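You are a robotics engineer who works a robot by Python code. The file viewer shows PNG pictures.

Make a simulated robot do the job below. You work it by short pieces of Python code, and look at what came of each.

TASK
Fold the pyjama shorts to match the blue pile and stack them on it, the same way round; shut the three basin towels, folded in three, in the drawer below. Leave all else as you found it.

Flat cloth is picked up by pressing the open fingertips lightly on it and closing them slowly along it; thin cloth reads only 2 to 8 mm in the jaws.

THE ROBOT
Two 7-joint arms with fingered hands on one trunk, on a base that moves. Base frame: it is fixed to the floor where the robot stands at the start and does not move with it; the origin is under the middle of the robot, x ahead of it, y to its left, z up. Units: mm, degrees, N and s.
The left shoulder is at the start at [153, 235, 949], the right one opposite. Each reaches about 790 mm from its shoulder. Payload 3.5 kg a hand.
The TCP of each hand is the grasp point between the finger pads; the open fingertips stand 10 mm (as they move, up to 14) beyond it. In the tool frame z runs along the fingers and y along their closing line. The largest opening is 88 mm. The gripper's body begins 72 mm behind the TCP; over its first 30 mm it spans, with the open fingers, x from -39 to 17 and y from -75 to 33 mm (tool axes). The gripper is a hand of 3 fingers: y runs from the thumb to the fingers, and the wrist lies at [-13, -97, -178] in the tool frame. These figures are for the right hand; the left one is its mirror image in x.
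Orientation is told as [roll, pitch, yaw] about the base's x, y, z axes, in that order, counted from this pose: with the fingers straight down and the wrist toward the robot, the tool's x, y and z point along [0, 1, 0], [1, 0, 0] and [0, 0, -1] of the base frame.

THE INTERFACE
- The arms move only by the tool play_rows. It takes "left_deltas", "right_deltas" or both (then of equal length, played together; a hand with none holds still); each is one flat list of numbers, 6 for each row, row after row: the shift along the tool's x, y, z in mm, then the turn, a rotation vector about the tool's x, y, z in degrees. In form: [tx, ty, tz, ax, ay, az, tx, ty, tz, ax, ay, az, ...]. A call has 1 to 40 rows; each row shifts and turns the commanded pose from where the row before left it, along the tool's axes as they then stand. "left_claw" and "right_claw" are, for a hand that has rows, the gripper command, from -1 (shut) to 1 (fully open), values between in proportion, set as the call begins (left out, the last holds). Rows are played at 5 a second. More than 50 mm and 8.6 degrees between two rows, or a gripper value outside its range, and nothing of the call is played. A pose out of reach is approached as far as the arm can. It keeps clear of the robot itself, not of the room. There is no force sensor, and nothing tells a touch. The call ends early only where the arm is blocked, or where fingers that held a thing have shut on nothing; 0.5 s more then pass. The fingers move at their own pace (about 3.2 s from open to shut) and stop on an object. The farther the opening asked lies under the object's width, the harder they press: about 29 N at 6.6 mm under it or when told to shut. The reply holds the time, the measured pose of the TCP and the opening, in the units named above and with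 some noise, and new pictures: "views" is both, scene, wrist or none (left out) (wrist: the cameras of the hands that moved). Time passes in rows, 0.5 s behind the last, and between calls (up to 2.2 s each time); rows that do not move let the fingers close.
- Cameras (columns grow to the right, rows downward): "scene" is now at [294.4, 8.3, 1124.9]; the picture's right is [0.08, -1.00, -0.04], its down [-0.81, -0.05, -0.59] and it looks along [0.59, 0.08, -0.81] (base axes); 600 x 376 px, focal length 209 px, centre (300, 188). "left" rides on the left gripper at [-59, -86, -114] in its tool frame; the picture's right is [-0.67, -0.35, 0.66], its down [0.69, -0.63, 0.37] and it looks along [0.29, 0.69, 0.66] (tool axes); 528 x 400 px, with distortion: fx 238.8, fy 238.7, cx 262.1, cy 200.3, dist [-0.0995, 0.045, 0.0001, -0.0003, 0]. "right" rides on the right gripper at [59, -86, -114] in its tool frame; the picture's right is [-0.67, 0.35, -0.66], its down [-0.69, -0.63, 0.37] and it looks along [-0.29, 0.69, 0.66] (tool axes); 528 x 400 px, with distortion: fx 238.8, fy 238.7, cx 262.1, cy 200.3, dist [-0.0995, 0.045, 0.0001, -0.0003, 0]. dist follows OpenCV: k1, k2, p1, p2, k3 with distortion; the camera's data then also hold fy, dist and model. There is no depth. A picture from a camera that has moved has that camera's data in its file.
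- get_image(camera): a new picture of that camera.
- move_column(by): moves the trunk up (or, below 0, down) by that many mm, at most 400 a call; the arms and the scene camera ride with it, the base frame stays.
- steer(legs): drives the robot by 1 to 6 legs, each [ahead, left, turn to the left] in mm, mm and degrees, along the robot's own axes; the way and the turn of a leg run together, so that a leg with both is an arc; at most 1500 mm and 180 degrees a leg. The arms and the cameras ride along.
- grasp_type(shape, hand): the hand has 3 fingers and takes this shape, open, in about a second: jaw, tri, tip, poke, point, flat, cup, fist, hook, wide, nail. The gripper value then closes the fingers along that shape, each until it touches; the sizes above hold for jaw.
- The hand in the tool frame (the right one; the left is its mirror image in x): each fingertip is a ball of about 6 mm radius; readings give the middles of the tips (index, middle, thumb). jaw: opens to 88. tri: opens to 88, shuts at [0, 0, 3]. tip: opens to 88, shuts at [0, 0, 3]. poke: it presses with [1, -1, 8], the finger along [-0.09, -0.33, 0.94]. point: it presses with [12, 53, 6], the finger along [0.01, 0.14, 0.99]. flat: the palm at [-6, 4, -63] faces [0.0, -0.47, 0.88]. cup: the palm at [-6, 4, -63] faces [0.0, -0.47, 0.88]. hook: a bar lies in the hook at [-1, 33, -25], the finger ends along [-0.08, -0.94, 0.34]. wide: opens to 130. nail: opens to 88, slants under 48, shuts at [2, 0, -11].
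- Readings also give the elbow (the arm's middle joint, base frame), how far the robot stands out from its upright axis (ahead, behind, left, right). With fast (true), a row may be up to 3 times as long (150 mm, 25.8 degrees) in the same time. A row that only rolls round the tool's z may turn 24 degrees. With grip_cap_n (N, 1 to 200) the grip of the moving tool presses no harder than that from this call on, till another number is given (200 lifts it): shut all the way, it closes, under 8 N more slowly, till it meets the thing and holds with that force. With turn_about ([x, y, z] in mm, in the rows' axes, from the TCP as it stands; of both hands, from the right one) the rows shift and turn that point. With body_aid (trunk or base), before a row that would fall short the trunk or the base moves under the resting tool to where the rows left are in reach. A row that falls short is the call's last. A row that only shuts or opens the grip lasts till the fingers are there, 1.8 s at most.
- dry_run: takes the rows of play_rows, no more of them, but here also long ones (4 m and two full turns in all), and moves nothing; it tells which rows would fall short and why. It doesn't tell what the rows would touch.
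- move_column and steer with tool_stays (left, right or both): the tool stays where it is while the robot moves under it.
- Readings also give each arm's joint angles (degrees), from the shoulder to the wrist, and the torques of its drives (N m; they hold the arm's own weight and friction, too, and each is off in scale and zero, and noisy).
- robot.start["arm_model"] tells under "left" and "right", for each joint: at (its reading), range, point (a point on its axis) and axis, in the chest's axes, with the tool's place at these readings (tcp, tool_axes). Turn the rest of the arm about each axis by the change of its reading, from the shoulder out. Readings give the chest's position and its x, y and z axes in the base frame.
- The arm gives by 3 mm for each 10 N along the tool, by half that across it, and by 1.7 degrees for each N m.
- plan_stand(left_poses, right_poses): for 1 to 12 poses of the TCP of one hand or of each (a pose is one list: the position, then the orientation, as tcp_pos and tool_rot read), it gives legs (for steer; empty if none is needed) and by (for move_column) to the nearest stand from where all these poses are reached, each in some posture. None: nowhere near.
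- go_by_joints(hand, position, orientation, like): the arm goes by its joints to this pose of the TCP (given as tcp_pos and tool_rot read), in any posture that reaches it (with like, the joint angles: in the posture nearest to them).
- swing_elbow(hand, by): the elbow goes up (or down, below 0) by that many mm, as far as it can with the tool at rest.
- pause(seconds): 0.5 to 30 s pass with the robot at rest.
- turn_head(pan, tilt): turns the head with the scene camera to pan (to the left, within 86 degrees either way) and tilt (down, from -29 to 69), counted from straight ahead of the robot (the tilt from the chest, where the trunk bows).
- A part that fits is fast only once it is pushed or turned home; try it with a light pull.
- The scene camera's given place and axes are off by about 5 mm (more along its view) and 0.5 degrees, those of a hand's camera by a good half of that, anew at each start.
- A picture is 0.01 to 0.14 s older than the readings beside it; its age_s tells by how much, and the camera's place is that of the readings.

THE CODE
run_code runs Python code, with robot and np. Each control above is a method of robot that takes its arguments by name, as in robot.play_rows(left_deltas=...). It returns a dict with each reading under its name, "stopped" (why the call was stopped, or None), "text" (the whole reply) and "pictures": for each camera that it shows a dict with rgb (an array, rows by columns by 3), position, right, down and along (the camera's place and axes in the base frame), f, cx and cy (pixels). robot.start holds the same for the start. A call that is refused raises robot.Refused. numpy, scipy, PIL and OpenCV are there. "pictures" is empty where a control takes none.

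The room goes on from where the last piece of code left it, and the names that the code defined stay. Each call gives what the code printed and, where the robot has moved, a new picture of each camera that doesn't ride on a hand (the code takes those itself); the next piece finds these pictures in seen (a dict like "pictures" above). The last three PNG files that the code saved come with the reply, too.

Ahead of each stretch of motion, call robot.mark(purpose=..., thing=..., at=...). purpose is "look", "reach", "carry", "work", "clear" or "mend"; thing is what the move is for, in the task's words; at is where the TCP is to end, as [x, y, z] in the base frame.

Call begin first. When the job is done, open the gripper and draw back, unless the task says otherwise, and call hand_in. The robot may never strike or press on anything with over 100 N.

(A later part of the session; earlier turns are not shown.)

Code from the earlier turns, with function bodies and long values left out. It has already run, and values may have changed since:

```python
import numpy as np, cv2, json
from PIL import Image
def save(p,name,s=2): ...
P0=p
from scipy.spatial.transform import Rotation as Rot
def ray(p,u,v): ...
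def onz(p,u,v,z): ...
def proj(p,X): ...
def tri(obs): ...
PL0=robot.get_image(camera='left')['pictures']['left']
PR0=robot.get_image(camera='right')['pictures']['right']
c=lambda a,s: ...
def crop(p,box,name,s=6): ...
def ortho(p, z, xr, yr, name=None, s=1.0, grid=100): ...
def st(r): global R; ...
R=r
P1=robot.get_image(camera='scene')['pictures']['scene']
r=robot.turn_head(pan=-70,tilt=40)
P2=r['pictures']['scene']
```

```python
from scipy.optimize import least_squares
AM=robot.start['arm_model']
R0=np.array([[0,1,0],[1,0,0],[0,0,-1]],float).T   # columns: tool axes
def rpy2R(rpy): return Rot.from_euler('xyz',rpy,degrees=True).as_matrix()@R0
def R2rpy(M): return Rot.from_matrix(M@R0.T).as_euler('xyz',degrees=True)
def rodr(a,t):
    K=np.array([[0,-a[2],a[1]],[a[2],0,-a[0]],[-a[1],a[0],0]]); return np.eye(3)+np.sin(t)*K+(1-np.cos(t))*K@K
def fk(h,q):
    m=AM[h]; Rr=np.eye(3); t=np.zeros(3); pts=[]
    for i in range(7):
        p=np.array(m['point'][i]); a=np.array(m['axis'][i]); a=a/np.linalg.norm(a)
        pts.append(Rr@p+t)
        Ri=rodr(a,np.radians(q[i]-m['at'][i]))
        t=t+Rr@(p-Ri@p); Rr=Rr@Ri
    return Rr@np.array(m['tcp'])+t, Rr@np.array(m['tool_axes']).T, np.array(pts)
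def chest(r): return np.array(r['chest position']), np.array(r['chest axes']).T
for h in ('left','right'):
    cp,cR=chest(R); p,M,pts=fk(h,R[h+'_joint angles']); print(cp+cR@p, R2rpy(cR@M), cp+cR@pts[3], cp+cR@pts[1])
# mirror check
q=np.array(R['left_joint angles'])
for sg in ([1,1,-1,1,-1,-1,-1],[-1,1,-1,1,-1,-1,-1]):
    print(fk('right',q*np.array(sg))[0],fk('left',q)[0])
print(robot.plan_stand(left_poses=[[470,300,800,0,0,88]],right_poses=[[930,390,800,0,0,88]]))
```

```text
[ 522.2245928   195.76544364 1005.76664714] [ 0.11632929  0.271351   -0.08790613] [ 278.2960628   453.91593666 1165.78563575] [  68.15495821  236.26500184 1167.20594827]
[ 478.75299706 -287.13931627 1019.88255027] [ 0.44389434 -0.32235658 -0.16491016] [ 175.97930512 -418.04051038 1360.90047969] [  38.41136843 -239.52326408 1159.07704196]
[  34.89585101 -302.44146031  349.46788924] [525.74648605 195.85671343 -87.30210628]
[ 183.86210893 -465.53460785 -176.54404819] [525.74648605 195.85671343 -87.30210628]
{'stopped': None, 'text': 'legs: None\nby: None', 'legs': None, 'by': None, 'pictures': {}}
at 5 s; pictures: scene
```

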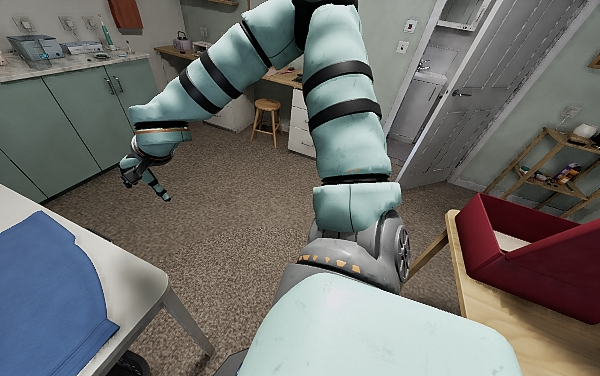

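```python
import itertools
best=[]
for sg in itertools.product([1,-1],repeat=6):
    sg=np.array((1,)+sg); p=fk('right',q*sg)[0]*[1,-1,1]; best.append((np.linalg.norm(p-fk('left',q)[0]),sg))
best.sort(key=lambda a:a[0]); print(best[:3])
def ik(h,pos,M,cp,cR,q0,w0=0.02):
    lo,hi=np.array(AM[h]['range']).T
    pl=cR.T@(np.array(pos)-cp); Ml=cR.T@M
    def f(q):
        p,Mq,_=fk(h,q)
        return np.r_[p-pl,200*Rot.from_matrix(Ml.T@Mq).as_rotvec(),w0*(q-q0)]
    s=least_squares(f,np.clip(q0,lo+2.1,hi-2.1),bounds=(lo+2,hi-2))
    return s.x,np.linalg.norm(s.fun[:6])
c0=chest(robot.start); c1=chest(R)
print(c0,c1)
q0=np.array(robot.start['left_joint angles'])
for nm,(cp,cR) in (('low',c0),('+180',c1)):
  for yaw in (0,-45,-90,45):
    out=[]
    for x in (300,350,400,500,600,700,750,800,830,860):
        qq,e=ik('left',[x,235,800],rpy2R([0,0,yaw]),cp,cR,q0); out.append((x,round(e)))
    print(nm,yaw,out)
```

```text
[(np.float64(0.5733323378143799), array([1, 1, 1, 1, 1, 1, 1])), (np.float64(64.11841268052092), array([ 1,  1,  1,  1,  1,  1, -1])), (np.float64(94.92019339015735), array([ 1,  1, -1, -1, -1, -1,  1]))]
(array([ 9.560e+01, -3.000e-01,  9.559e+02]), array([[ 9.140e-01,  0.000e+00,  4.057e-01],
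       [ 1.000e-04,  1.000e+00, -3.000e-04],
       [-4.057e-01,  3.000e-04,  9.140e-01]])) (array([ 1.2200e+01, -1.0000e-01,  1.1604e+03]), array([[ 9.916e-01,  0.000e+00,  1.295e-01],
       [ 0.000e+00,  1.000e+00, -1.000e-04],
       [-1.295e-01,  1.000e-04,  9.916e-01]]))
low 0 [(300, 110), (350, 76), (400, 59), (500, 0), (600, 0), (700, 0), (750, 0), (800, 0), (830, 0), (860, 14)]
low -45 [(300, 88), (350, 53), (400, 19), (500, 0), (600, 0), (700, 0), (750, 0), (800, 1), (830, 22), (860, 43)]
low -90 [(300, 42), (350, 4), (400, 0), (500, 0), (600, 0), (700, 0), (750, 18), (800, 53), (830, 74), (860, 95)]
low 45 [(300, 108), (350, 77), (400, 44), (500, 0), (600, 0), (700, 0), (750, 0), (800, 0), (830, 7), (860, 29)]
+180 0 [(300, 4), (350, 0), (400, 0), (500, 0), (600, 0), (700, 0), (750, 21), (800, 61), (830, 86), (860, 111)]
+180 -45 [(300, 0), (350, 0), (400, 0), (500, 0), (600, 0), (700, 13), (750, 50), (800, 88), (830, 111), (860, 135)]
+180 -90 [(300, 0), (350, 0), (400, 0), (500, 0), (600, 0), (700, 63), (750, 98), (800, 134), (830, 156), (860, 178)]
+180 45 [(300, 0), (350, 0), (400, 0), (500, 0), (600, 0), (700, 0), (750, 37), (800, 76), (830, 100), (860, 124)]
at 5 s; pictures: none, as the robot has not moved
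```

```python
robot.mark(purpose='reach',thing='pyjama shorts, from the long side of the table',at=[600,-170,1005])
r=robot.steer(legs=[[20,-620,25]]); st(r)
```

```text
t: 8.2 | stopped: None | left_tcp_pos: [544.9, -192.5, 1005.5] | left_tool_rot: [0.0, 0.3, 25.2] | left_opening: 87.6 | right_tcp_pos: [710.9, -647.8, 1019.1] | right_tool_rot: [0.3, -0.2, 25.2] | right_opening: 87.6 | robot x, y, heading: [151.2, -595.3, 25.3]
at 8 s; pictures: scene
```

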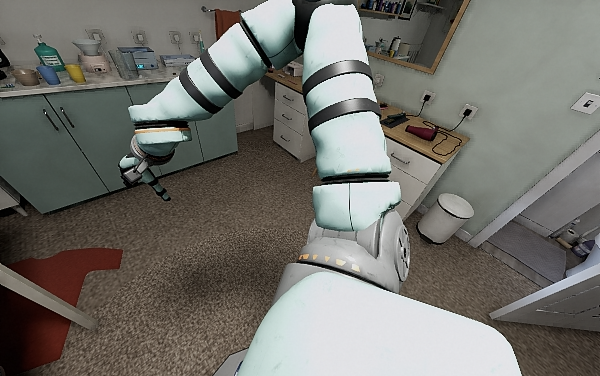

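```python
P3=seen['scene']
print(onz(P3,95,328,0))
ortho(P3,0,(200,2200),(-1600,400),'floor.png',s=0.5,grid=200);
PRx=robot.get_image(camera='right')['pictures']['right']; save(PRx,'right.png',2)
PLx=robot.get_image(camera='left')['pictures']['left']; save(PLx,'left.png',2)
```

```text
[1112.73407609 -212.66192401    0.        ]
at 8 s; pictures: floor.png, right.png, left.png
```

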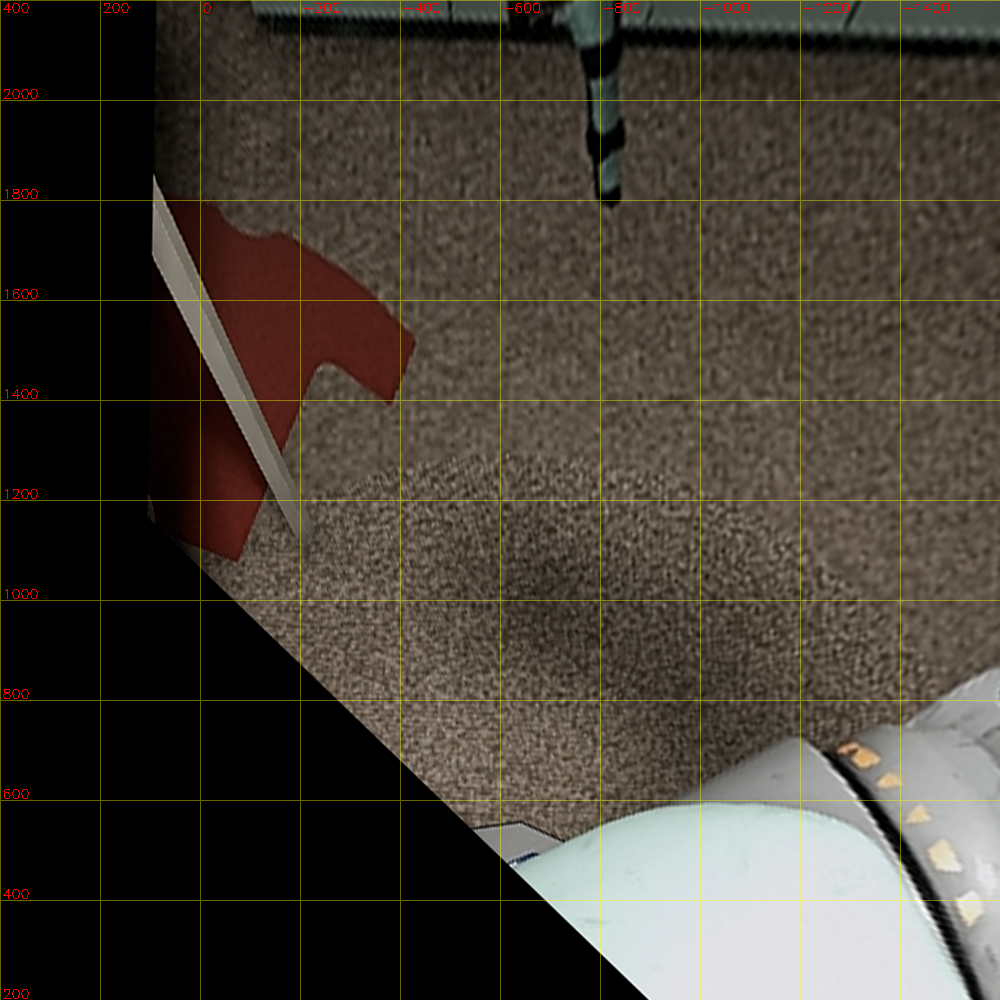

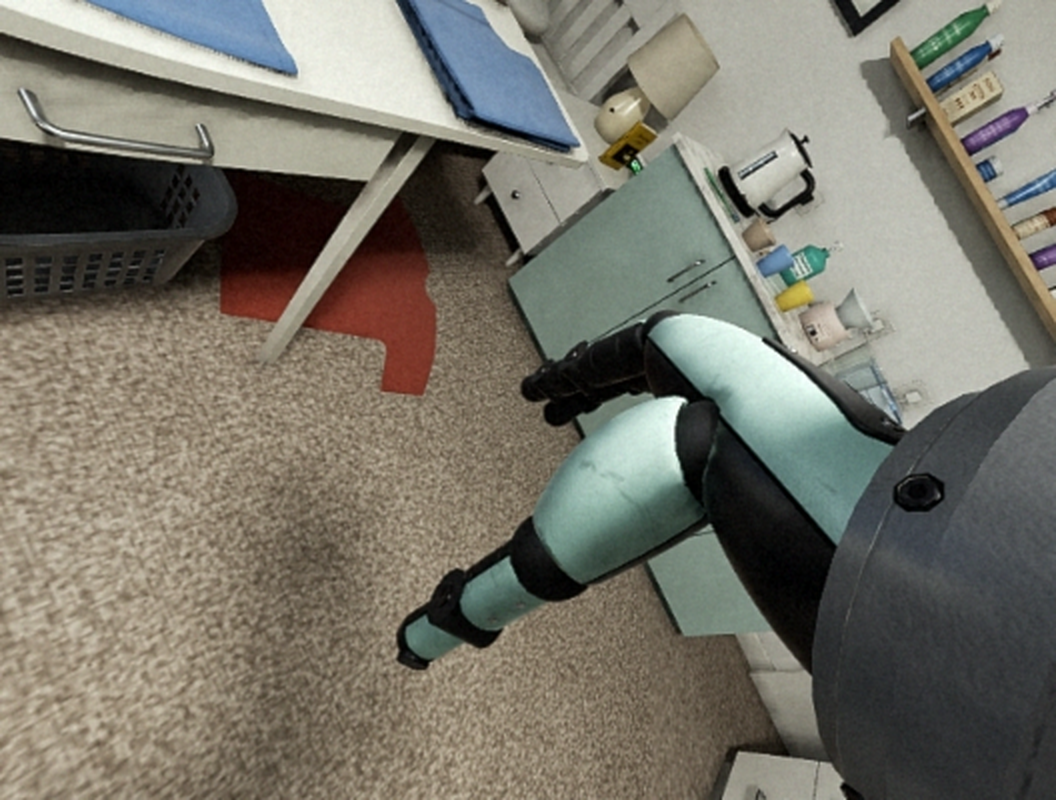

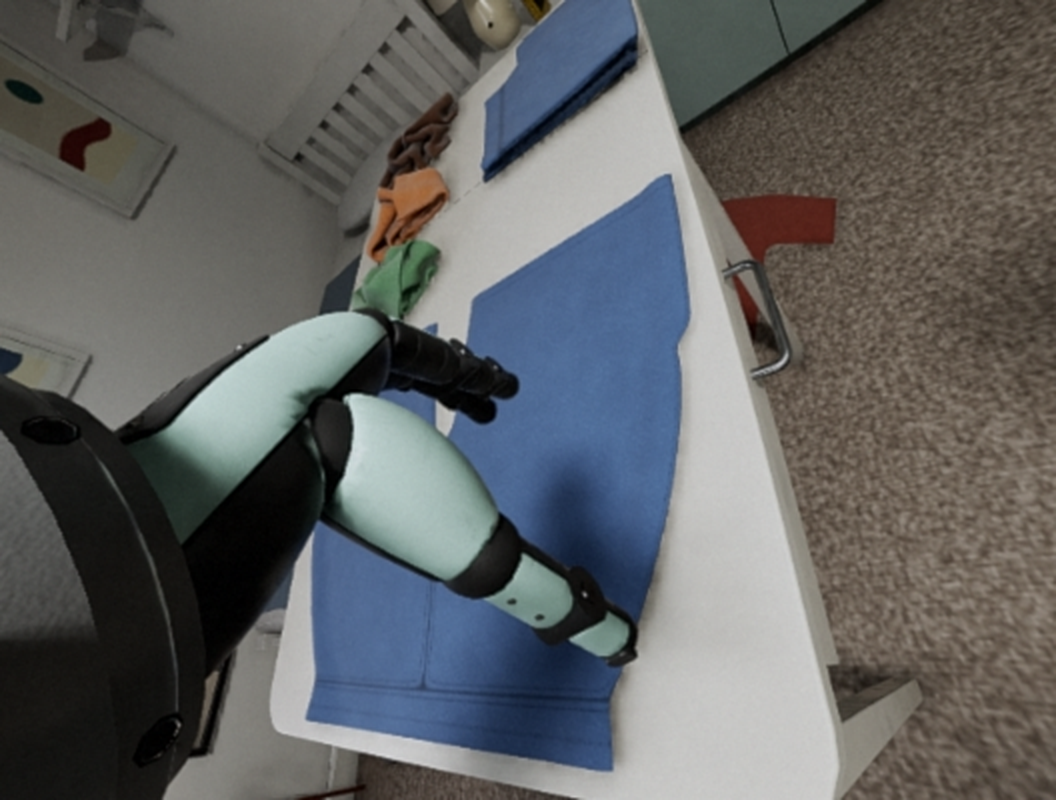

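```python
def leg_to(x,y,h,frm=None):
    x0,y0,h0=frm if frm is not None else R['robot x, y, heading']
    th=np.radians(h-h0); c_,s_=np.cos(np.radians(h0)),np.sin(np.radians(h0))
    d=np.array([[c_,s_],[-s_,c_]])@np.array([x-x0,y-y0])
    if abs(th)>1e-4:
        V=np.array([[np.sin(th),-(1-np.cos(th))],[1-np.cos(th),np.sin(th)]])/th; d=np.linalg.solve(V,d)
    return [round(float(d[0]),1),round(float(d[1]),1),round(float(h-h0),2)]
robot.mark(purpose='reach',thing='pyjama shorts, from the long side of the table',at=[600,-110,1005])
lg=leg_to(780,-640,88); print(lg)
r=robot.steer(legs=[lg]); st(r)
r=robot.turn_head(pan=-10,tilt=48); st(r)
P4=r['pictures']['scene']; save(P4,'s1.png',3)
PRx=robot.get_image(camera='right')['pictures']['right']; save(PRx,'right.png',2)
print({k:v for k,v in P4.items() if k!='rgb'})
```

```text
[324.3, -578.3, 62.7]
t: 12.1 | stopped: None | left_tcp_pos: [605.7, -110.9, 1006.6] | left_tool_rot: [0.1, 0.2, 88.2] | left_opening: 87.6 | right_tcp_pos: [1086.8, -169.9, 1019.6] | right_tool_rot: [0.4, -0.2, 88.1] | right_opening: 87.6 | robot x, y, heading: [784.8, -640.0, 88.2]
t: 13.8 | stopped: None | left_tcp_pos: [606.5, -109.7, 1006.0] | left_tool_rot: [0.1, 0.3, 88.2] | left_opening: 87.6 | right_tcp_pos: [1087.5, -168.7, 1018.8] | right_tool_rot: [0.4, -0.2, 88.1] | right_opening: 87.6 | robot x, y, heading: [784.8, -640.0, 88.2]
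{'position': array([ 803.8, -504.3, 1353.4]), 'right': array([ 0.9792, -0.2016,  0.0221]), 'down': array([-0.1532, -0.8067, -0.5707]), 'along': array([ 0.1329,  0.5555, -0.8208]), 'f': 209.4, 'cx': 300.0, 'cy': 188.0, 'age_s': 0.024}
at 14 s; pictures: scene, s1.png, right.png
```

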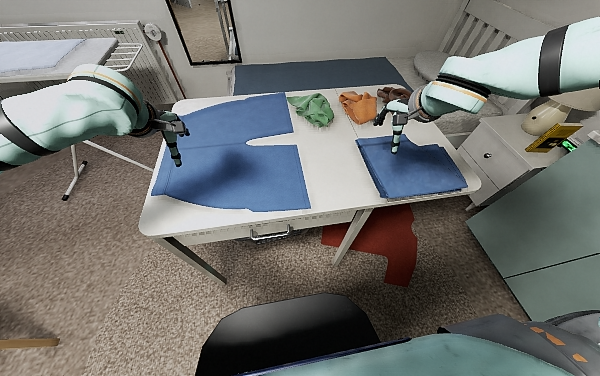

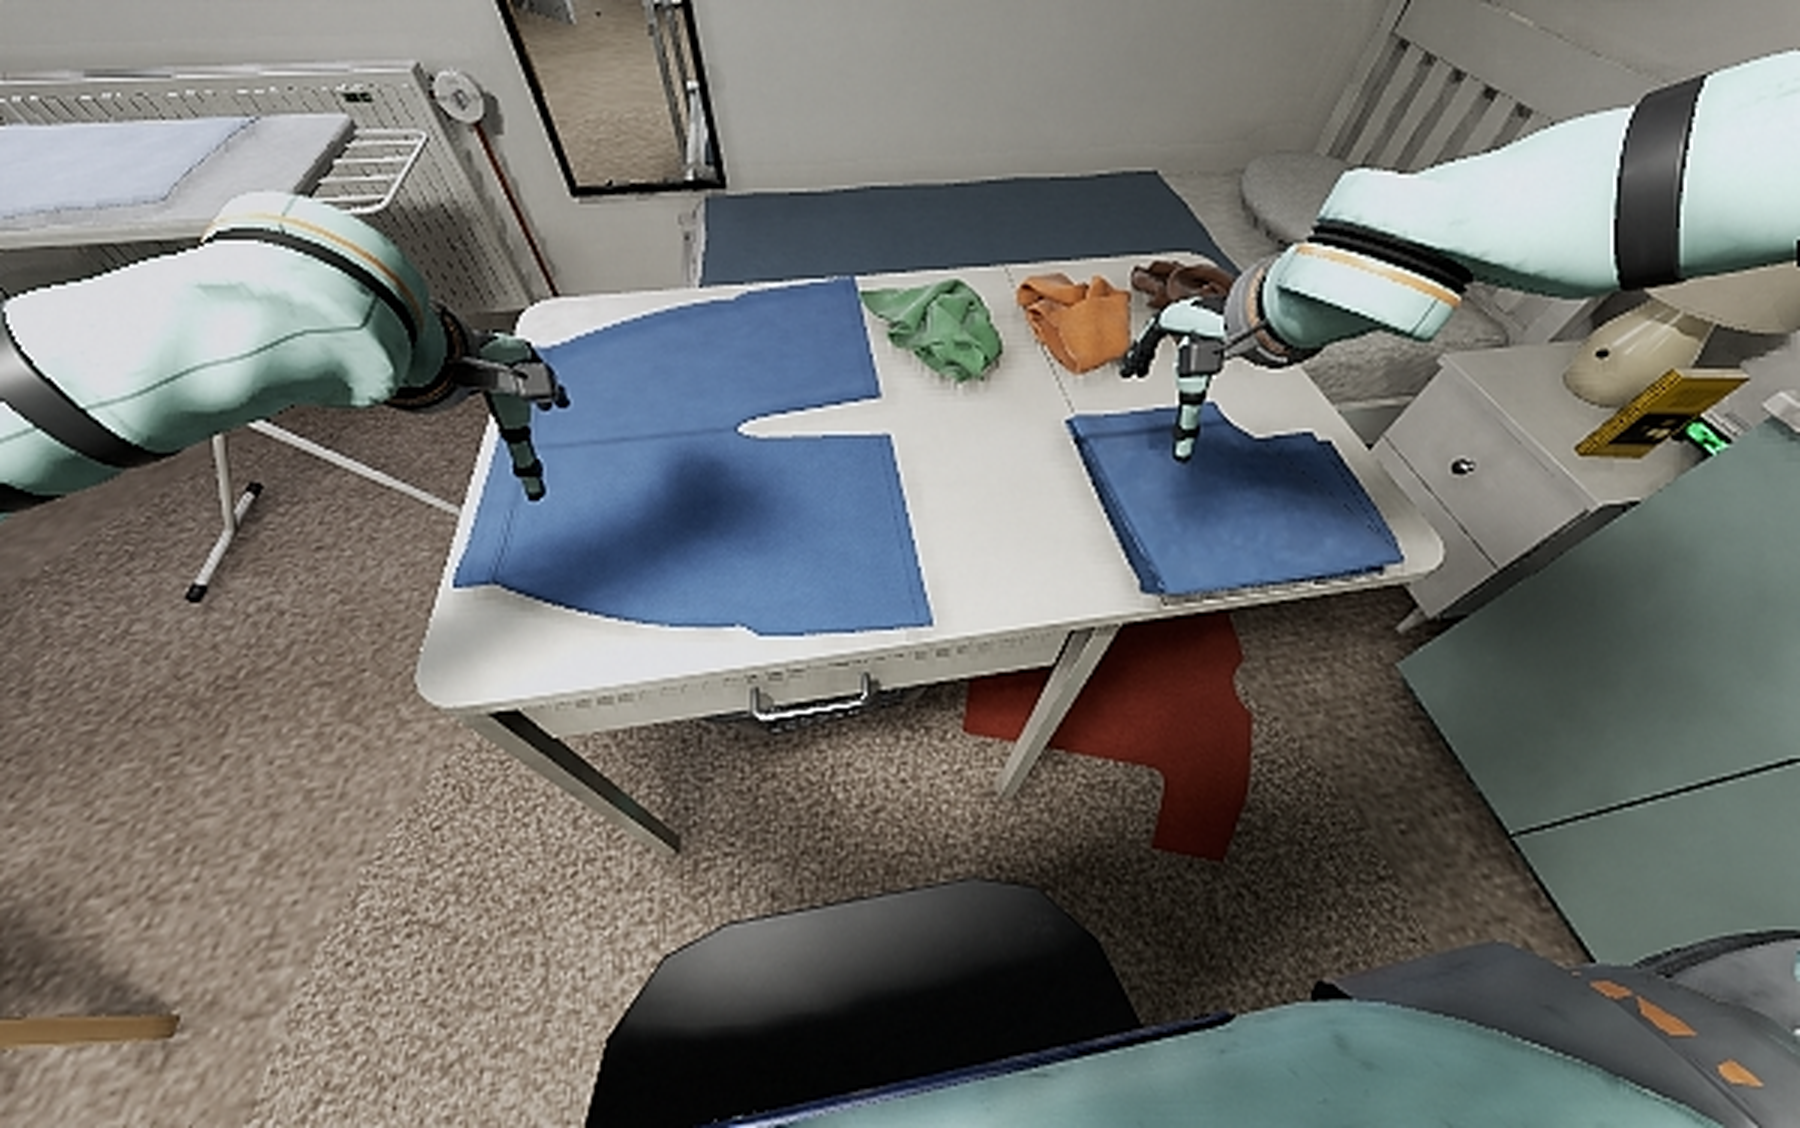

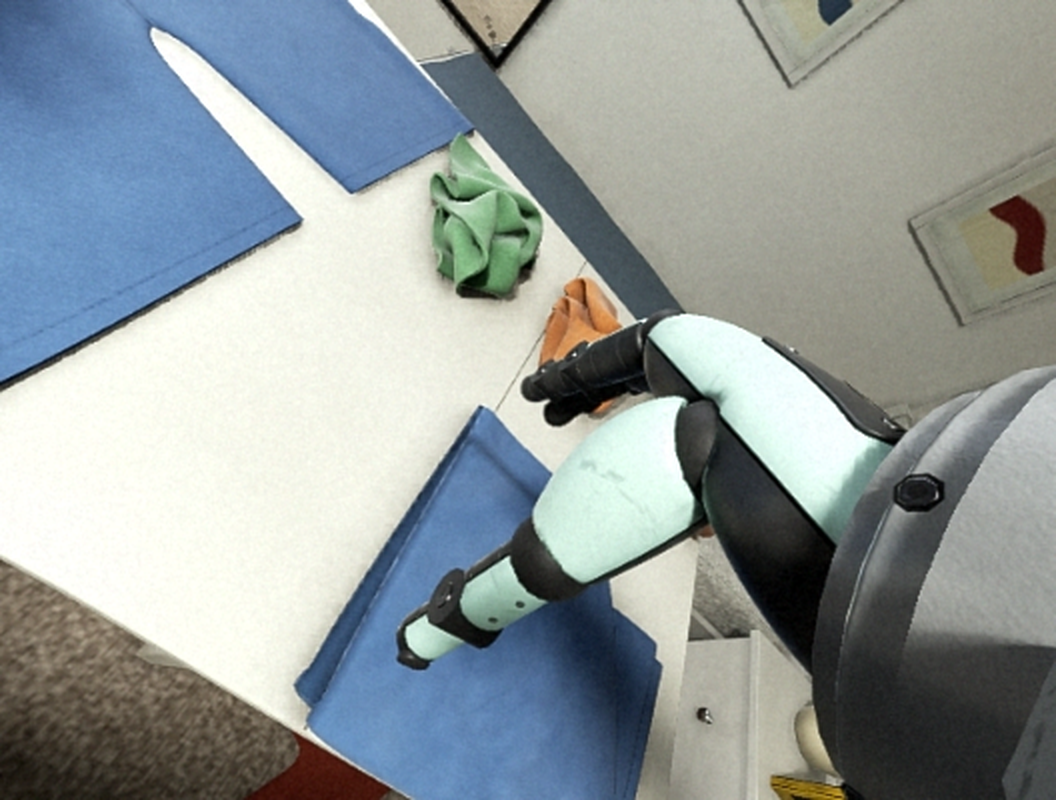

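```python
def ortho2(p,z,xr,yr,name=None,s=1.0,grid=100,marks=()):
    # view as the robot on the long side sees it: right=+x, up=+y
    W=int((xr[1]-xr[0])*s); H=int((yr[1]-yr[0])*s)
    X=xr[0]+(np.arange(W)+.5)/s; Y=yr[1]-(np.arange(H)+.5)/s
    G=np.stack(np.broadcast_arrays(X[None,:],Y[:,None],np.full((1,1),z,float)),-1)
    uv=proj(p,G).astype(np.float32)
    im=cv2.remap(np.asarray(p['rgb']).astype(np.uint8),uv[...,0],uv[...,1],cv2.INTER_CUBIC)
    raw=im.copy()
    if grid:
        ov=im.copy()
        xs=range(int(np.ceil(xr[0]/grid))*grid,int(xr[1])+1,grid); ys=range(int(np.ceil(yr[0]/grid))*grid,int(yr[1])+1,grid)
        for x in xs: cv2.line(ov,(int((x-xr[0])*s),0),(int((x-xr[0])*s),H),(255,255,0),1)
        for y in ys: cv2.line(ov,(0,int((yr[1]-y)*s)),(W,int((yr[1]-y)*s)),(255,255,0),1)
        im=cv2.addWeighted(im,.7,ov,.3,0)
        for x in xs: cv2.putText(im,str(x),(int((x-xr[0])*s)+2,12),0,.45,(255,0,0),1)
        for y in ys: cv2.putText(im,str(y),(2,int((yr[1]-y)*s)-2),0,.45,(255,0,0),1)
    for m in marks: cv2.circle(im,(int((m[0]-xr[0])*s),int((yr[1]-m[1])*s)),4,(255,0,255),-1)
    if name: Image.fromarray(im).save(name)
    return raw
PR4=PRx
ortho2(P4,797,(380,1560),(-320,480),'top.png',s=1.4);
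crop(P4,(345,120,490,210),'crop.png',10)
ortho2(PR4,815,(1080,1540),(-300,100),'top2.png',s=2.5,grid=50);
print('handle',tri([(P4,c(762,3),c(716,3)),(PR0,c(487,2),c(272,2))]),tri([(P4,c(866,3),c(703,3)),(PR0,c(533,2),c(226,2))]))
```

```text
handle (array([ 722.7, -241.3,  716.8]), [5.4, 5.4]) (array([ 832.9, -245.6,  714.8]), [3.7, 3.7])
at 14 s; pictures: top.png, crop.png, top2.png
```

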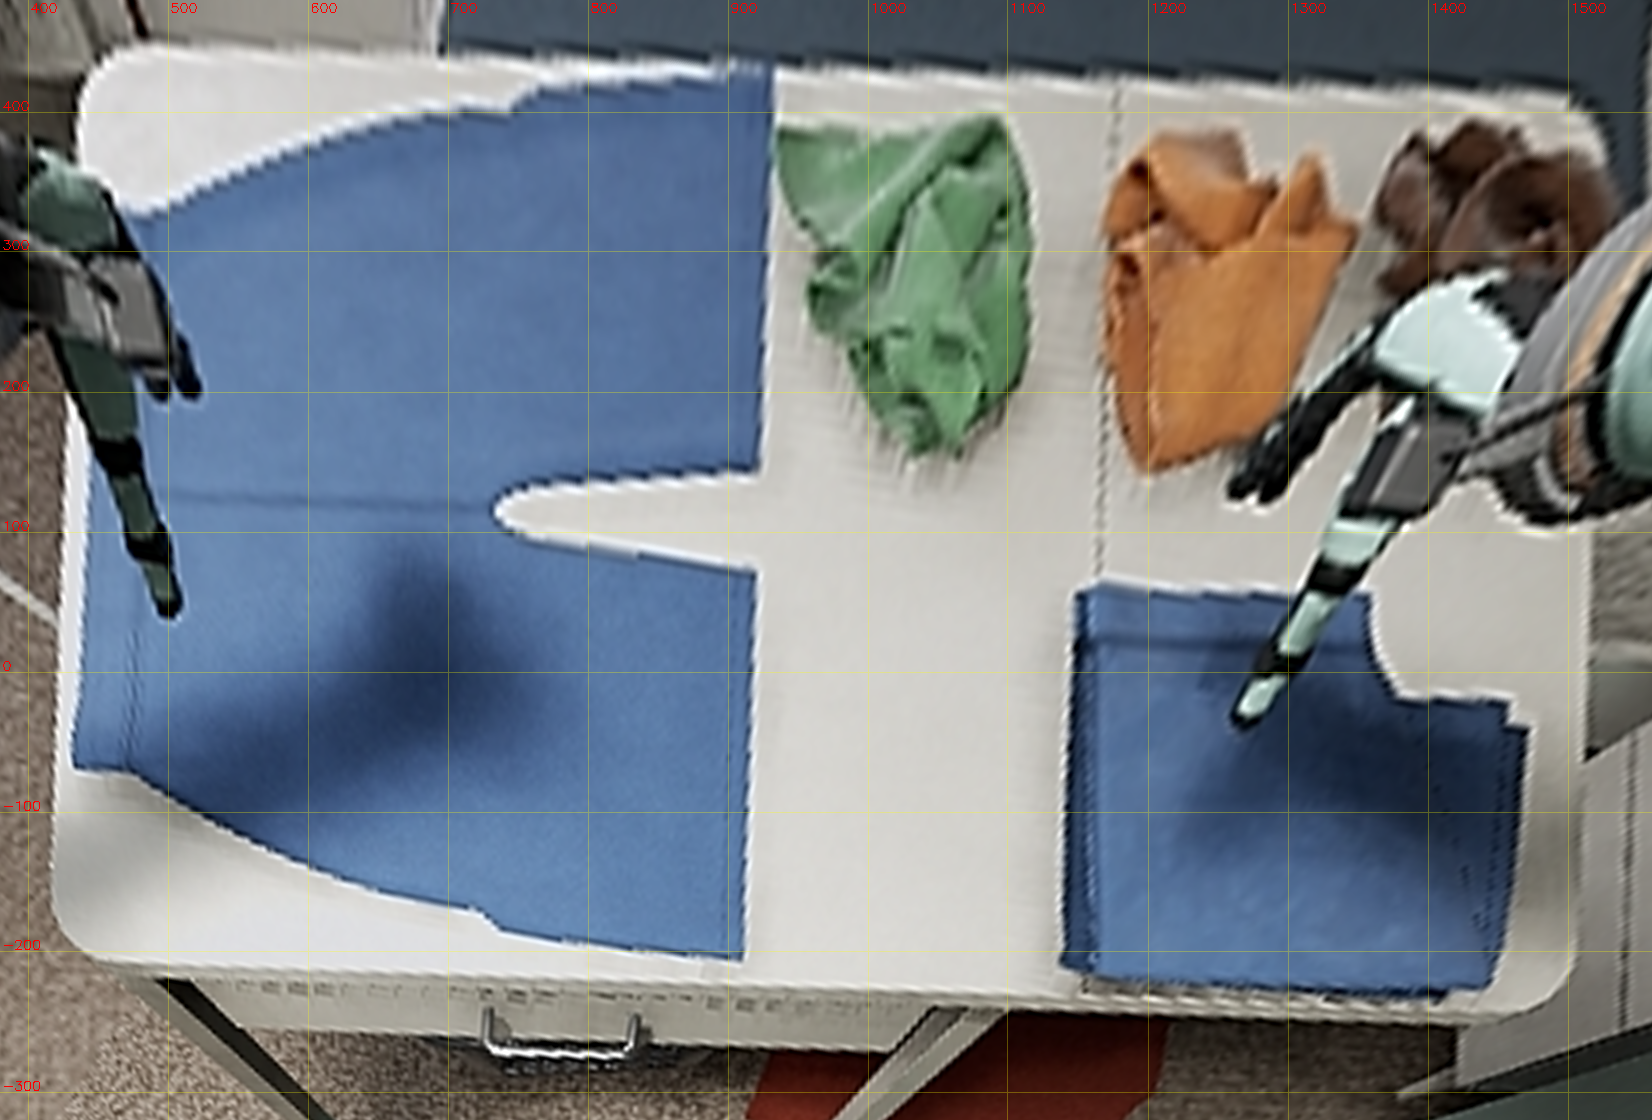

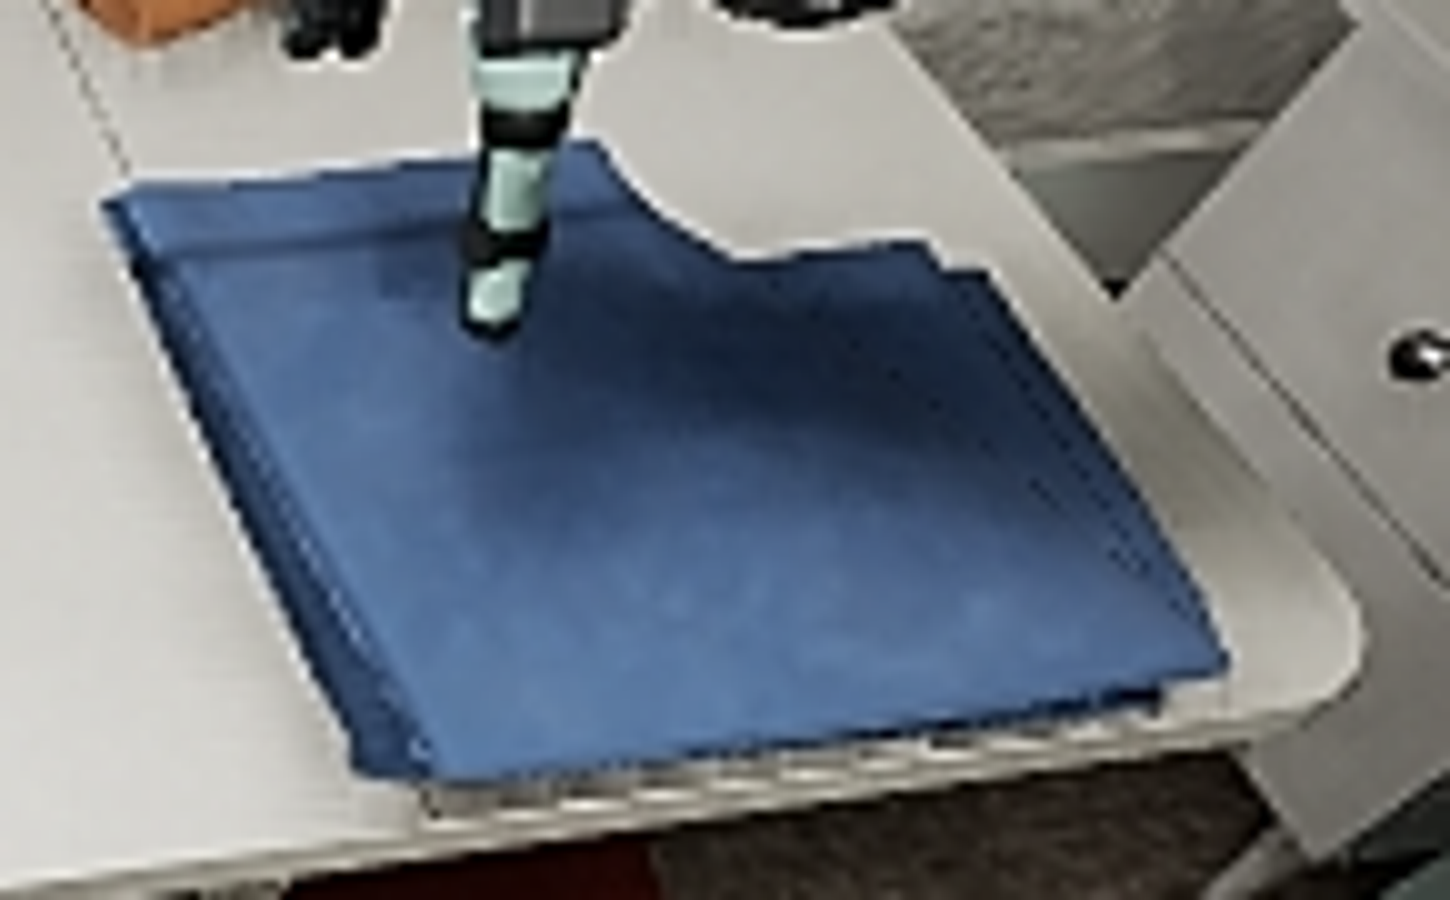

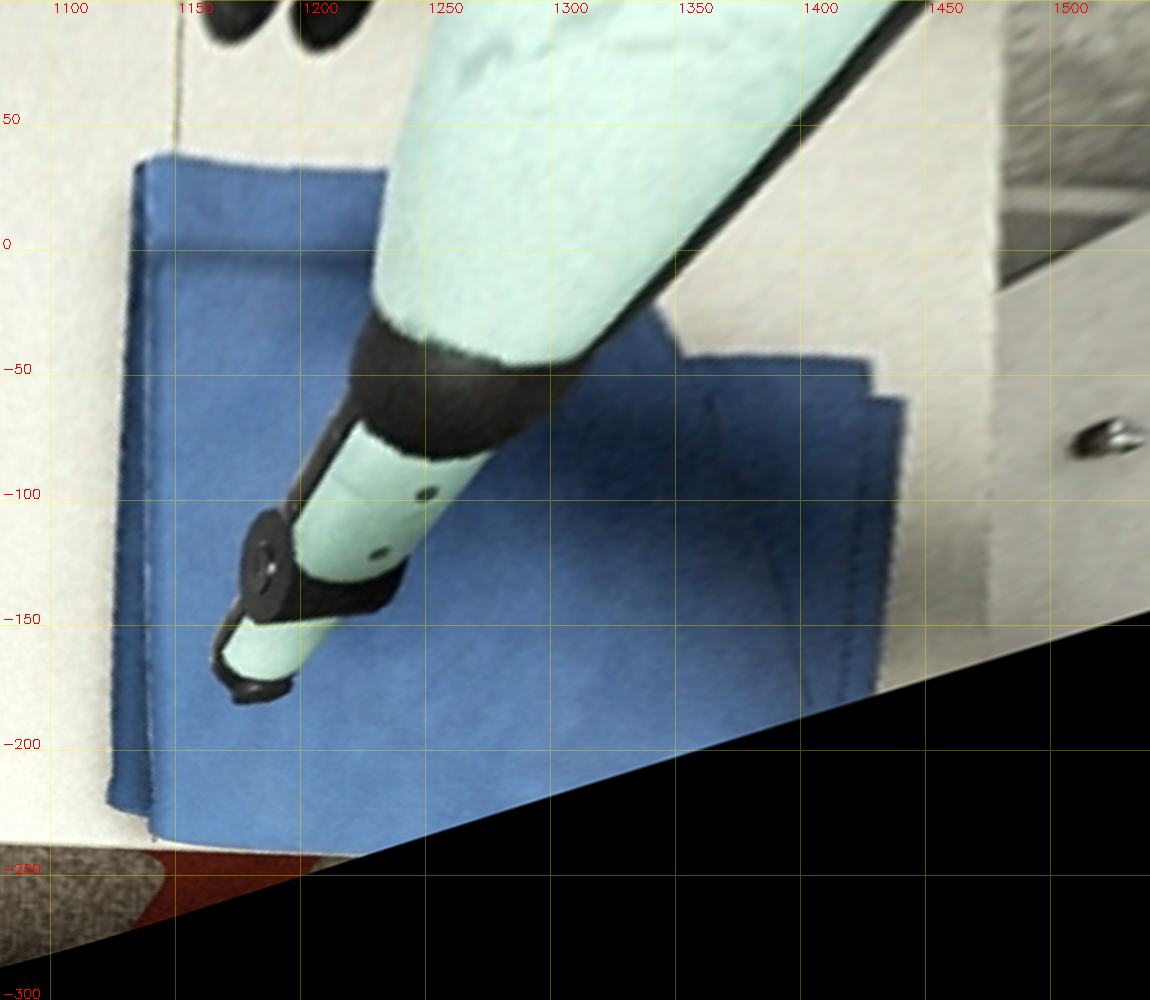

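```python
def torobot(X,pose=None):
    x0,y0,h0=pose if pose is not None else R['robot x, y, heading']
    c_,s_=np.cos(np.radians(h0)),np.sin(np.radians(h0)); d=np.array(X,float)-[x0,y0,0]
    return np.array([c_*d[0]+s_*d[1],-s_*d[0]+c_*d[1],d[2]])
for z in (100,200,300,400,500,600,700,800):
    print(z,[torobot(onz(P4,c(u,3),c(v,3),z)).round()[:2].tolist() for u,v in [(588,1125),(605,1045),(665,958),(725,925),(975,878),(1040,890),(1098,940),(1140,1020)]])
print('legs',onz(P4,c(678,3),c(852,3),0),onz(P4,c(1003,3),c(798,3),0))
print(R['stands out'])
for z in (100,200,300,400,500,600,700,800):
    print(z,[torobot(onz(P0,c(u,3),c(v,3),z),[2.2,3.2,-.2]).round()[:2].tolist() for u,v in [(765,1122),(790,1072),(1025,1088),(1080,1122)]])
crop(P0,(230,335,390,376),'crop.png',8)
```

```text
100 [[63.0, 443.0], [156.0, 427.0], [259.0, 339.0], [291.0, 239.0], [290.0, -205.0], [251.0, -316.0], [160.0, -393.0], [41.0, -421.0]]
200 [[69.0, 406.0], [155.0, 392.0], [249.0, 311.0], [279.0, 219.0], [278.0, -190.0], [242.0, -292.0], [158.0, -362.0], [49.0, -389.0]]
300 [[74.0, 370.0], [153.0, 356.0], [239.0, 282.0], [266.0, 199.0], [265.0, -175.0], [233.0, -268.0], [156.0, -332.0], [56.0, -356.0]]
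400 [[80.0, 333.0], [151.0, 321.0], [230.0, 254.0], [254.0, 178.0], [253.0, -160.0], [224.0, -244.0], [154.0, -302.0], [64.0, -324.0]]
500 [[86.0, 297.0], [150.0, 286.0], [220.0, 226.0], [242.0, 158.0], [241.0, -145.0], [215.0, -220.0], [152.0, -272.0], [71.0, -292.0]]
600 [[92.0, 260.0], [148.0, 251.0], [210.0, 198.0], [229.0, 138.0], [229.0, -129.0], [205.0, -196.0], [150.0, -242.0], [79.0, -259.0]]
700 [[98.0, 224.0], [147.0, 215.0], [200.0, 170.0], [217.0, 118.0], [216.0, -114.0], [196.0, -172.0], [148.0, -212.0], [87.0, -227.0]]
800 [[104.0, 187.0], [145.0, 180.0], [190.0, 141.0], [205.0, 97.0], [204.0, -99.0], [187.0, -148.0], [147.0, -182.0], [94.0, -194.0]]
legs [ 450.1117408  -183.13076151    0.        ] [1113.01136658 -210.22726261    0.        ]
[590.0, 250.0, 520.0, 490.0]
100 [[178.0, 203.0], [228.0, 182.0], [239.0, -116.0], [213.0, -181.0]]
200 [[189.0, 184.0], [234.0, 165.0], [244.0, -104.0], [220.0, -163.0]]
300 [[200.0, 165.0], [240.0, 147.0], [249.0, -92.0], [228.0, -144.0]]
400 [[211.0, 146.0], [247.0, 130.0], [254.0, -80.0], [236.0, -126.0]]
500 [[222.0, 126.0], [253.0, 113.0], [260.0, -68.0], [244.0, -108.0]]
600 [[233.0, 107.0], [259.0, 96.0], [265.0, -56.0], [251.0, -90.0]]
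700 [[245.0, 88.0], [265.0, 79.0], [270.0, -44.0], [259.0, -71.0]]
800 [[256.0, 69.0], [272.0, 62.0], [275.0, -32.0], [267.0, -53.0]]
at 14 s; pictures: crop.png
```

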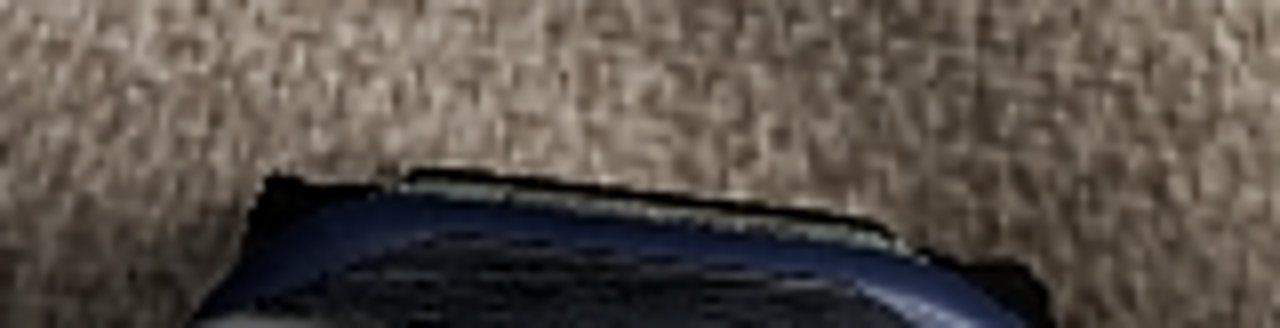

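```python
for y in (250,300,350,390,420,500,600):
    r=robot.plan_stand(left_poses=[[475,300,800,0,0,88]],right_poses=[[915,y,800,0,0,88]]); print(y,r['legs'],r['by'])
```

```text
250 [[225.0, 0.0, 0.0]] -200.0
300 [[225.0, 75.0, 0.0]] -200.0
350 [[225.0, 75.0, 0.0]] -200.0
390 None None
420 None None
500 None None
600 None None
at 14 s; pictures: scene
```

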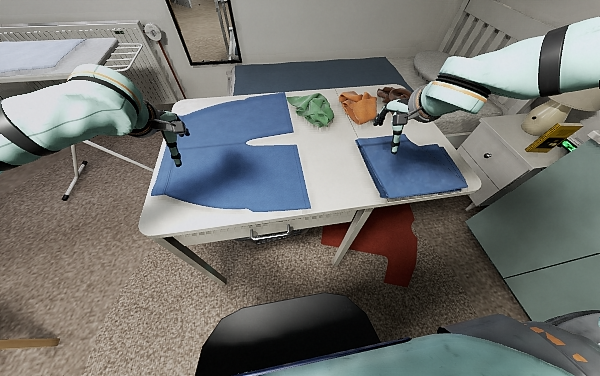

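```python
for P in ([1300,-200],[1500,-200],[1800,-200],[2100,-200],[1000,-700],[1000,-900],[1000,250],[1000,350],[1000,400],[1000,450],[1000,500],[1000,600]):
    r=robot.plan_stand(right_poses=[[P[0],P[1],800,0,0,88]]); print(P,r['legs'],r['by'])
```

```text
[1300, -200] [] 0.0
[1500, -200] [[75.0, -75.0, 0.0]] -100.0
[1800, -200] [[75.0, -375.0, 0.0]] -100.0
[2100, -200] [[225.0, -675.0, 0.0]] 0.0
[1000, -700] [] 0.0
[1000, -900] [] 0.0
[1000, 250] [[225.0, 0.0, 0.0]] -200.0
[1000, 350] [[150.0, -150.0, 0.0], [0.0, 0.0, 60.0]] -200.0
[1000, 400] [[150.0, -150.0, 0.0], [0.0, 0.0, 60.0]] -200.0
[1000, 450] [[750.0, -825.0, 0.0], [0.0, 0.0, 90.0]] -100.0
[1000, 500] [[825.0, -825.0, 0.0], [0.0, 0.0, 90.0]] -100.0
[1000, 600] None None
at 14 s; pictures: scene
```

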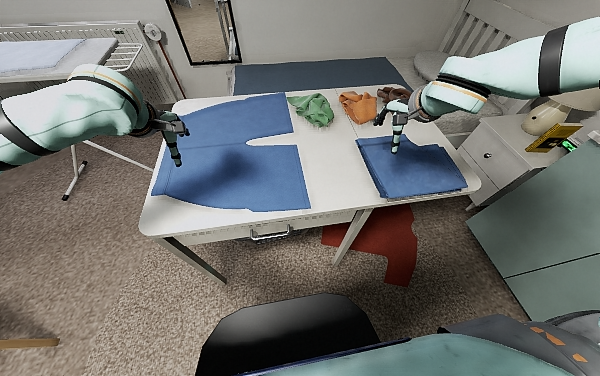

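```python
OBS={
'A':[(P0,'scene',780,611,3),(PL0,'left',888,432,2),(P1,'scene',697,681,2.5),(PLx,'left',425,688,2)],
'B':[(P0,'scene',848,366,3),(P4,'scene',737,428,3),(PR4,'right',152,28,2),(P1,'scene',731,536,2.5)],
'C':[(P0,'scene',1200,253,3),(PR0,'right',598,120,2),(P4,'scene',933,624,3),(PLx,'left',670,174,2),(P1,'scene',920,473,2.5)],
'D':[(P0,'scene',912,252,3),(PL0,'left',496,58,2),(P4,'scene',890,434,3),(PR4,'right',302,221,2),(PLx,'left',472,299,2),(P1,'scene',763,464,2.5)],
'E':[(P0,'scene',843,250,3),(PL0,'left',443,124,2),(P4,'scene',880,397,3),(PR4,'right',353,193,2),(P1,'scene',725,461,2.5)],
'F':[(P0,'scene',1113,706,3),(P4,'scene',453,586,3),(PLx,'left',613,771,2),(P1,'scene',865,733,2.5)],
'G':[(P0,'scene',443,638,3),(PLx,'left',306,720,2),(P1,'scene',524,692,2.5)],
'H':[(P0,'scene',590,239,3),(P4,'scene',853,276,3),(PR4,'right',474,130,2)],
'N':[(P0,'scene',1199,381,3),(PR0,'right',494,135,2),(P4,'scene',746,626,3),(PLx,'left',679,345,2),(P1,'scene',916,551,2.5)],
}
CAL={k:np.zeros(6) for k in ('scene','left','right')}
def fix(p,cam,cal=None):
    d=(CAL if cal is None else cal)[cam]
    B=np.stack([p['right'],p['down'],p['along']],1)
    B2=B@Rot.from_rotvec(np.radians(d[3:])).as_matrix()
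    q=dict(p); q['position']=np.array(p['position'])+B@d[:3]; q['right'],q['down'],q['along']=B2.T
    return q
def ba(OBS,fixed=()):
    names=list(OBS); X0=[tri([(p,c(u,s),c(v,s)) for p,_,u,v,s in OBS[n]])[0] for n in names]
    cams=['scene','left','right']
    def f(x):
        cal={k:x[6*i:6*i+6] for i,k in enumerate(cams)}; res=[]
        for j,n in enumerate(names):
            for p,cam,u,v,s in OBS[n]:
                res+=list((proj(fix(p,cam,cal),x[18+3*j:21+3*j])-[c(u,s),c(v,s)])/0.7)
        for X,p,cam,u,v,s in fixed:
            res+=list((proj(fix(p,cam,cal),X)-[c(u,s),c(v,s)])/1.0)
        res+=list(cal['scene']/[3,3,5,.4,.4,.4])+list(cal['left']/[2,2,3,.25,.25,.25])+list(cal['right']/[2,2,3,.25,.25,.25])
        return np.array(res)
    s=least_squares(f,np.r_[np.zeros(18),np.ravel(X0)],loss='soft_l1')
    print('rms',np.sqrt(np.mean(s.fun**2)))
    return {k:s.x[6*i:6*i+6] for i,k in enumerate(cams)},{n:s.x[18+3*j:21+3*j].round(1) for j,n in enumerate(names)}
cal,PT=ba(OBS)
np.set_printoptions(precision=2,suppress=True)
print(cal); print(PT)
```

```text
rms 0.5222260933639647
{'scene': array([-1.74,  4.18, -8.16, -0.21, -0.05,  0.07]), 'left': array([ 0.43,  0.9 , -0.55, -0.16,  0.09, -0.05]), 'right': array([ 0.13,  0.21, -0.25,  0.05,  0.13, -0.25])}
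{'A': array([481.5, 113.6, 802.3]), 'B': array([727.5, 103.8, 801.1]), 'C': array([ 907.4, -217. ,  803.7]), 'D': array([914.5,  62.6, 800.7]), 'E': array([916.4, 134.5, 801.4]), 'F': array([432.2, -81.4, 804.8]), 'G': array([446.8, 310.2, 810.4]), 'H': array([925.9, 406.7, 806.4]), 'N': array([ 720.2, -181.2,  798.5])}
at 14 s; pictures: none, as the robot has not moved
```

```python
CAL.update(cal)
from scipy.spatial.transform import Slerp
from scipy.interpolate import PchipInterpolator
CMD={}
def sync(r=None,hands=('left','right')):
    r=r or R
    for h in hands: CMD[h]=(np.array(r[h+'_tcp_pos'],float),rpy2R(r[h+'_tool_rot']))
def O(yaw=0,fwd=0,roll=0): return rpy2R([roll,-fwd,88+yaw])
def mkrows(start,poses):
    p,M=start; out=[]
    for q,N in poses:
        out+=list(M.T@(q-p))+list(np.degrees(Rot.from_matrix(M.T@N).as_rotvec())); p,M=q,N
    return [round(float(a),3) for a in out]
def plan(wps,step=45,astep=8.0,smooth=True):
    # wps: {hand:[(pos,M or None),...]} equal lengths; step: number or per-segment list
    hs=list(wps); n=len(wps[hs[0]]); W={}
    for h in hs:
        L=[CMD[h]]
        for p,M in wps[h]: L.append((L[-1][0] if p is None else np.array(p,float),L[-1][1] if M is None else M))
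        W[h]=L
    steps=step if hasattr(step,'__len__') else [step]*n
    dur=[max(1e-3,max(max(np.linalg.norm(W[h][i+1][0]-W[h][i][0])/steps[i],np.degrees(Rot.from_matrix(W[h][i][1].T@W[h][i+1][1]).magnitude())/astep) for h in hs)) for i in range(n)]
    T=np.r_[0,np.cumsum(dur)]
    if smooth:
        N=max(1,int(np.ceil(T[-1])))
        while True:
            ts=np.linspace(0,T[-1],N+1)[1:]; out={}
            for h in hs:
                P=PchipInterpolator(T,np.array([w[0] for w in W[h]]))(ts); Q=Slerp(T,Rot.from_matrix([w[1] for w in W[h]]))(np.clip(ts,0,T[-1])).as_matrix()
                out[h]=list(zip(P,Q))
            mx=max(np.linalg.norm(np.diff(np.array([CMD[h][0]]+[a[0] for a in out[h]]),axis=0),axis=1).max() for h in hs)
            if mx<49.5: return out
            N+=1
    ts=np.concatenate([np.linspace(T[i],T[i+1],max(1,int(np.ceil(dur[i])))+1)[1:] for i in range(n)])
    out={}
    for h in hs:
        A=np.array([w[0] for w in W[h]]); P=np.stack([np.interp(ts,T,A[:,k]) for k in range(3)],1)
        out[h]=list(zip(P,Slerp(T,Rot.from_matrix([w[1] for w in W[h]]))(np.clip(ts,0,T[-1])).as_matrix()))
    return out
def claw(mm): return float(np.clip(mm/44.-1,-1,1))
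def play(pl,op=None,dry=False,hold=0,quiet=False,**kw):
    hs=list(pl); pl={h:list(pl[h])+[pl[h][-1]]*hold for h in hs}; n=len(pl[hs[0]])
    if dry:
        idx=np.unique(np.linspace(0,n-1,min(n,40)).round().astype(int))
        r=robot.dry_run(**{h+'_deltas':mkrows(CMD[h],[pl[h][i] for i in idx]) for h in hs}); print('DRY',n,r['text']); return r
    for i in range(0,n,40):
        a={h+'_deltas':mkrows(CMD[h],pl[h][i:i+40]) for h in hs}
        if op and i==0:
            for h in op: a[h+'_claw']=claw(op[h])
        r=robot.play_rows(**a,**kw)
        for h in hs: CMD[h]=pl[h][min(i+40,n)-1]
        if r['stopped']:
            st(r); print(r['text'][:600]); sync(r,hs); return r
    if not quiet: st(r)
    globals()['R']=r
    return r
def go(step=45,astep=8.0,smooth=True,op=None,dry=False,hold=0,left=None,right=None,quiet=False,**kw):
    w={h:v for h,v in (('left',left),('right',right)) if v is not None}
    return play(plan(w,step,astep,smooth),op=op,dry=dry,hold=hold,quiet=quiet,**kw)
def grip(op,n,**kw):
    return play({h:[CMD[h]]*n for h in op},op=op,**kw)
def pic(cam,name=None,s=2):
    p=fix(robot.get_image(camera=cam)['pictures'][cam],cam)
    if name: save(p,name,s)
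    return p
def drive(x,y,h=88,**kw):
    r=robot.steer(legs=[leg_to(x,y,h)],**kw); st(r); sync(r); return r
def joints():
    print([R[h+'_joint angles'] for h in ('left','right')],[R[h+'_elbow'] for h in ('left','right')],R['trunk travel left (down, up)'])
sync()
robot.mark(purpose='reach',thing='far leg of the pyjama shorts',at=[905,372,880])
t0=R['t']; drive(720,-440); print(R['t']-t0)
go(left=[([470,230,1070],O())],right=[([905,230,1070],O())],dry=True)
```

```text
t: 16.0 | stopped: None | left_tcp_pos: [543.1, 90.8, 1005.7] | left_tool_rot: [0.1, 0.3, 88.0] | left_opening: 87.6 | right_tcp_pos: [1023.8, 30.7, 1018.7] | right_tool_rot: [0.4, -0.2, 88.0] | right_opening: 87.6 | robot x, y, heading: [723.6, -445.6, 88.3]
2.1999999999999993
DRY 6 right hand would fall short: row 3, 4, 5, 6 (row 3: joint 1, 2 at its end (1 is at the shoulder); short by 17.0 mm and 0.0 degrees; another posture of the arm reaches the last pose; with body_aid the robot looks for a place from which the rows are in reach)
left fingertips at the last pose, as now bent (base frame): [[477.0, 277.0, 1070.0], [463.0, 279.0, 1069.0], [468.0, 178.0, 1071.0]]
right fingertips at the last pose, as now bent (base frame): [[902.0, 277.0, 1070.0], [916.0, 278.0, 1069.0], [903.0, 178.0, 1071.0]]
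at 16 s; pictures: scene
```

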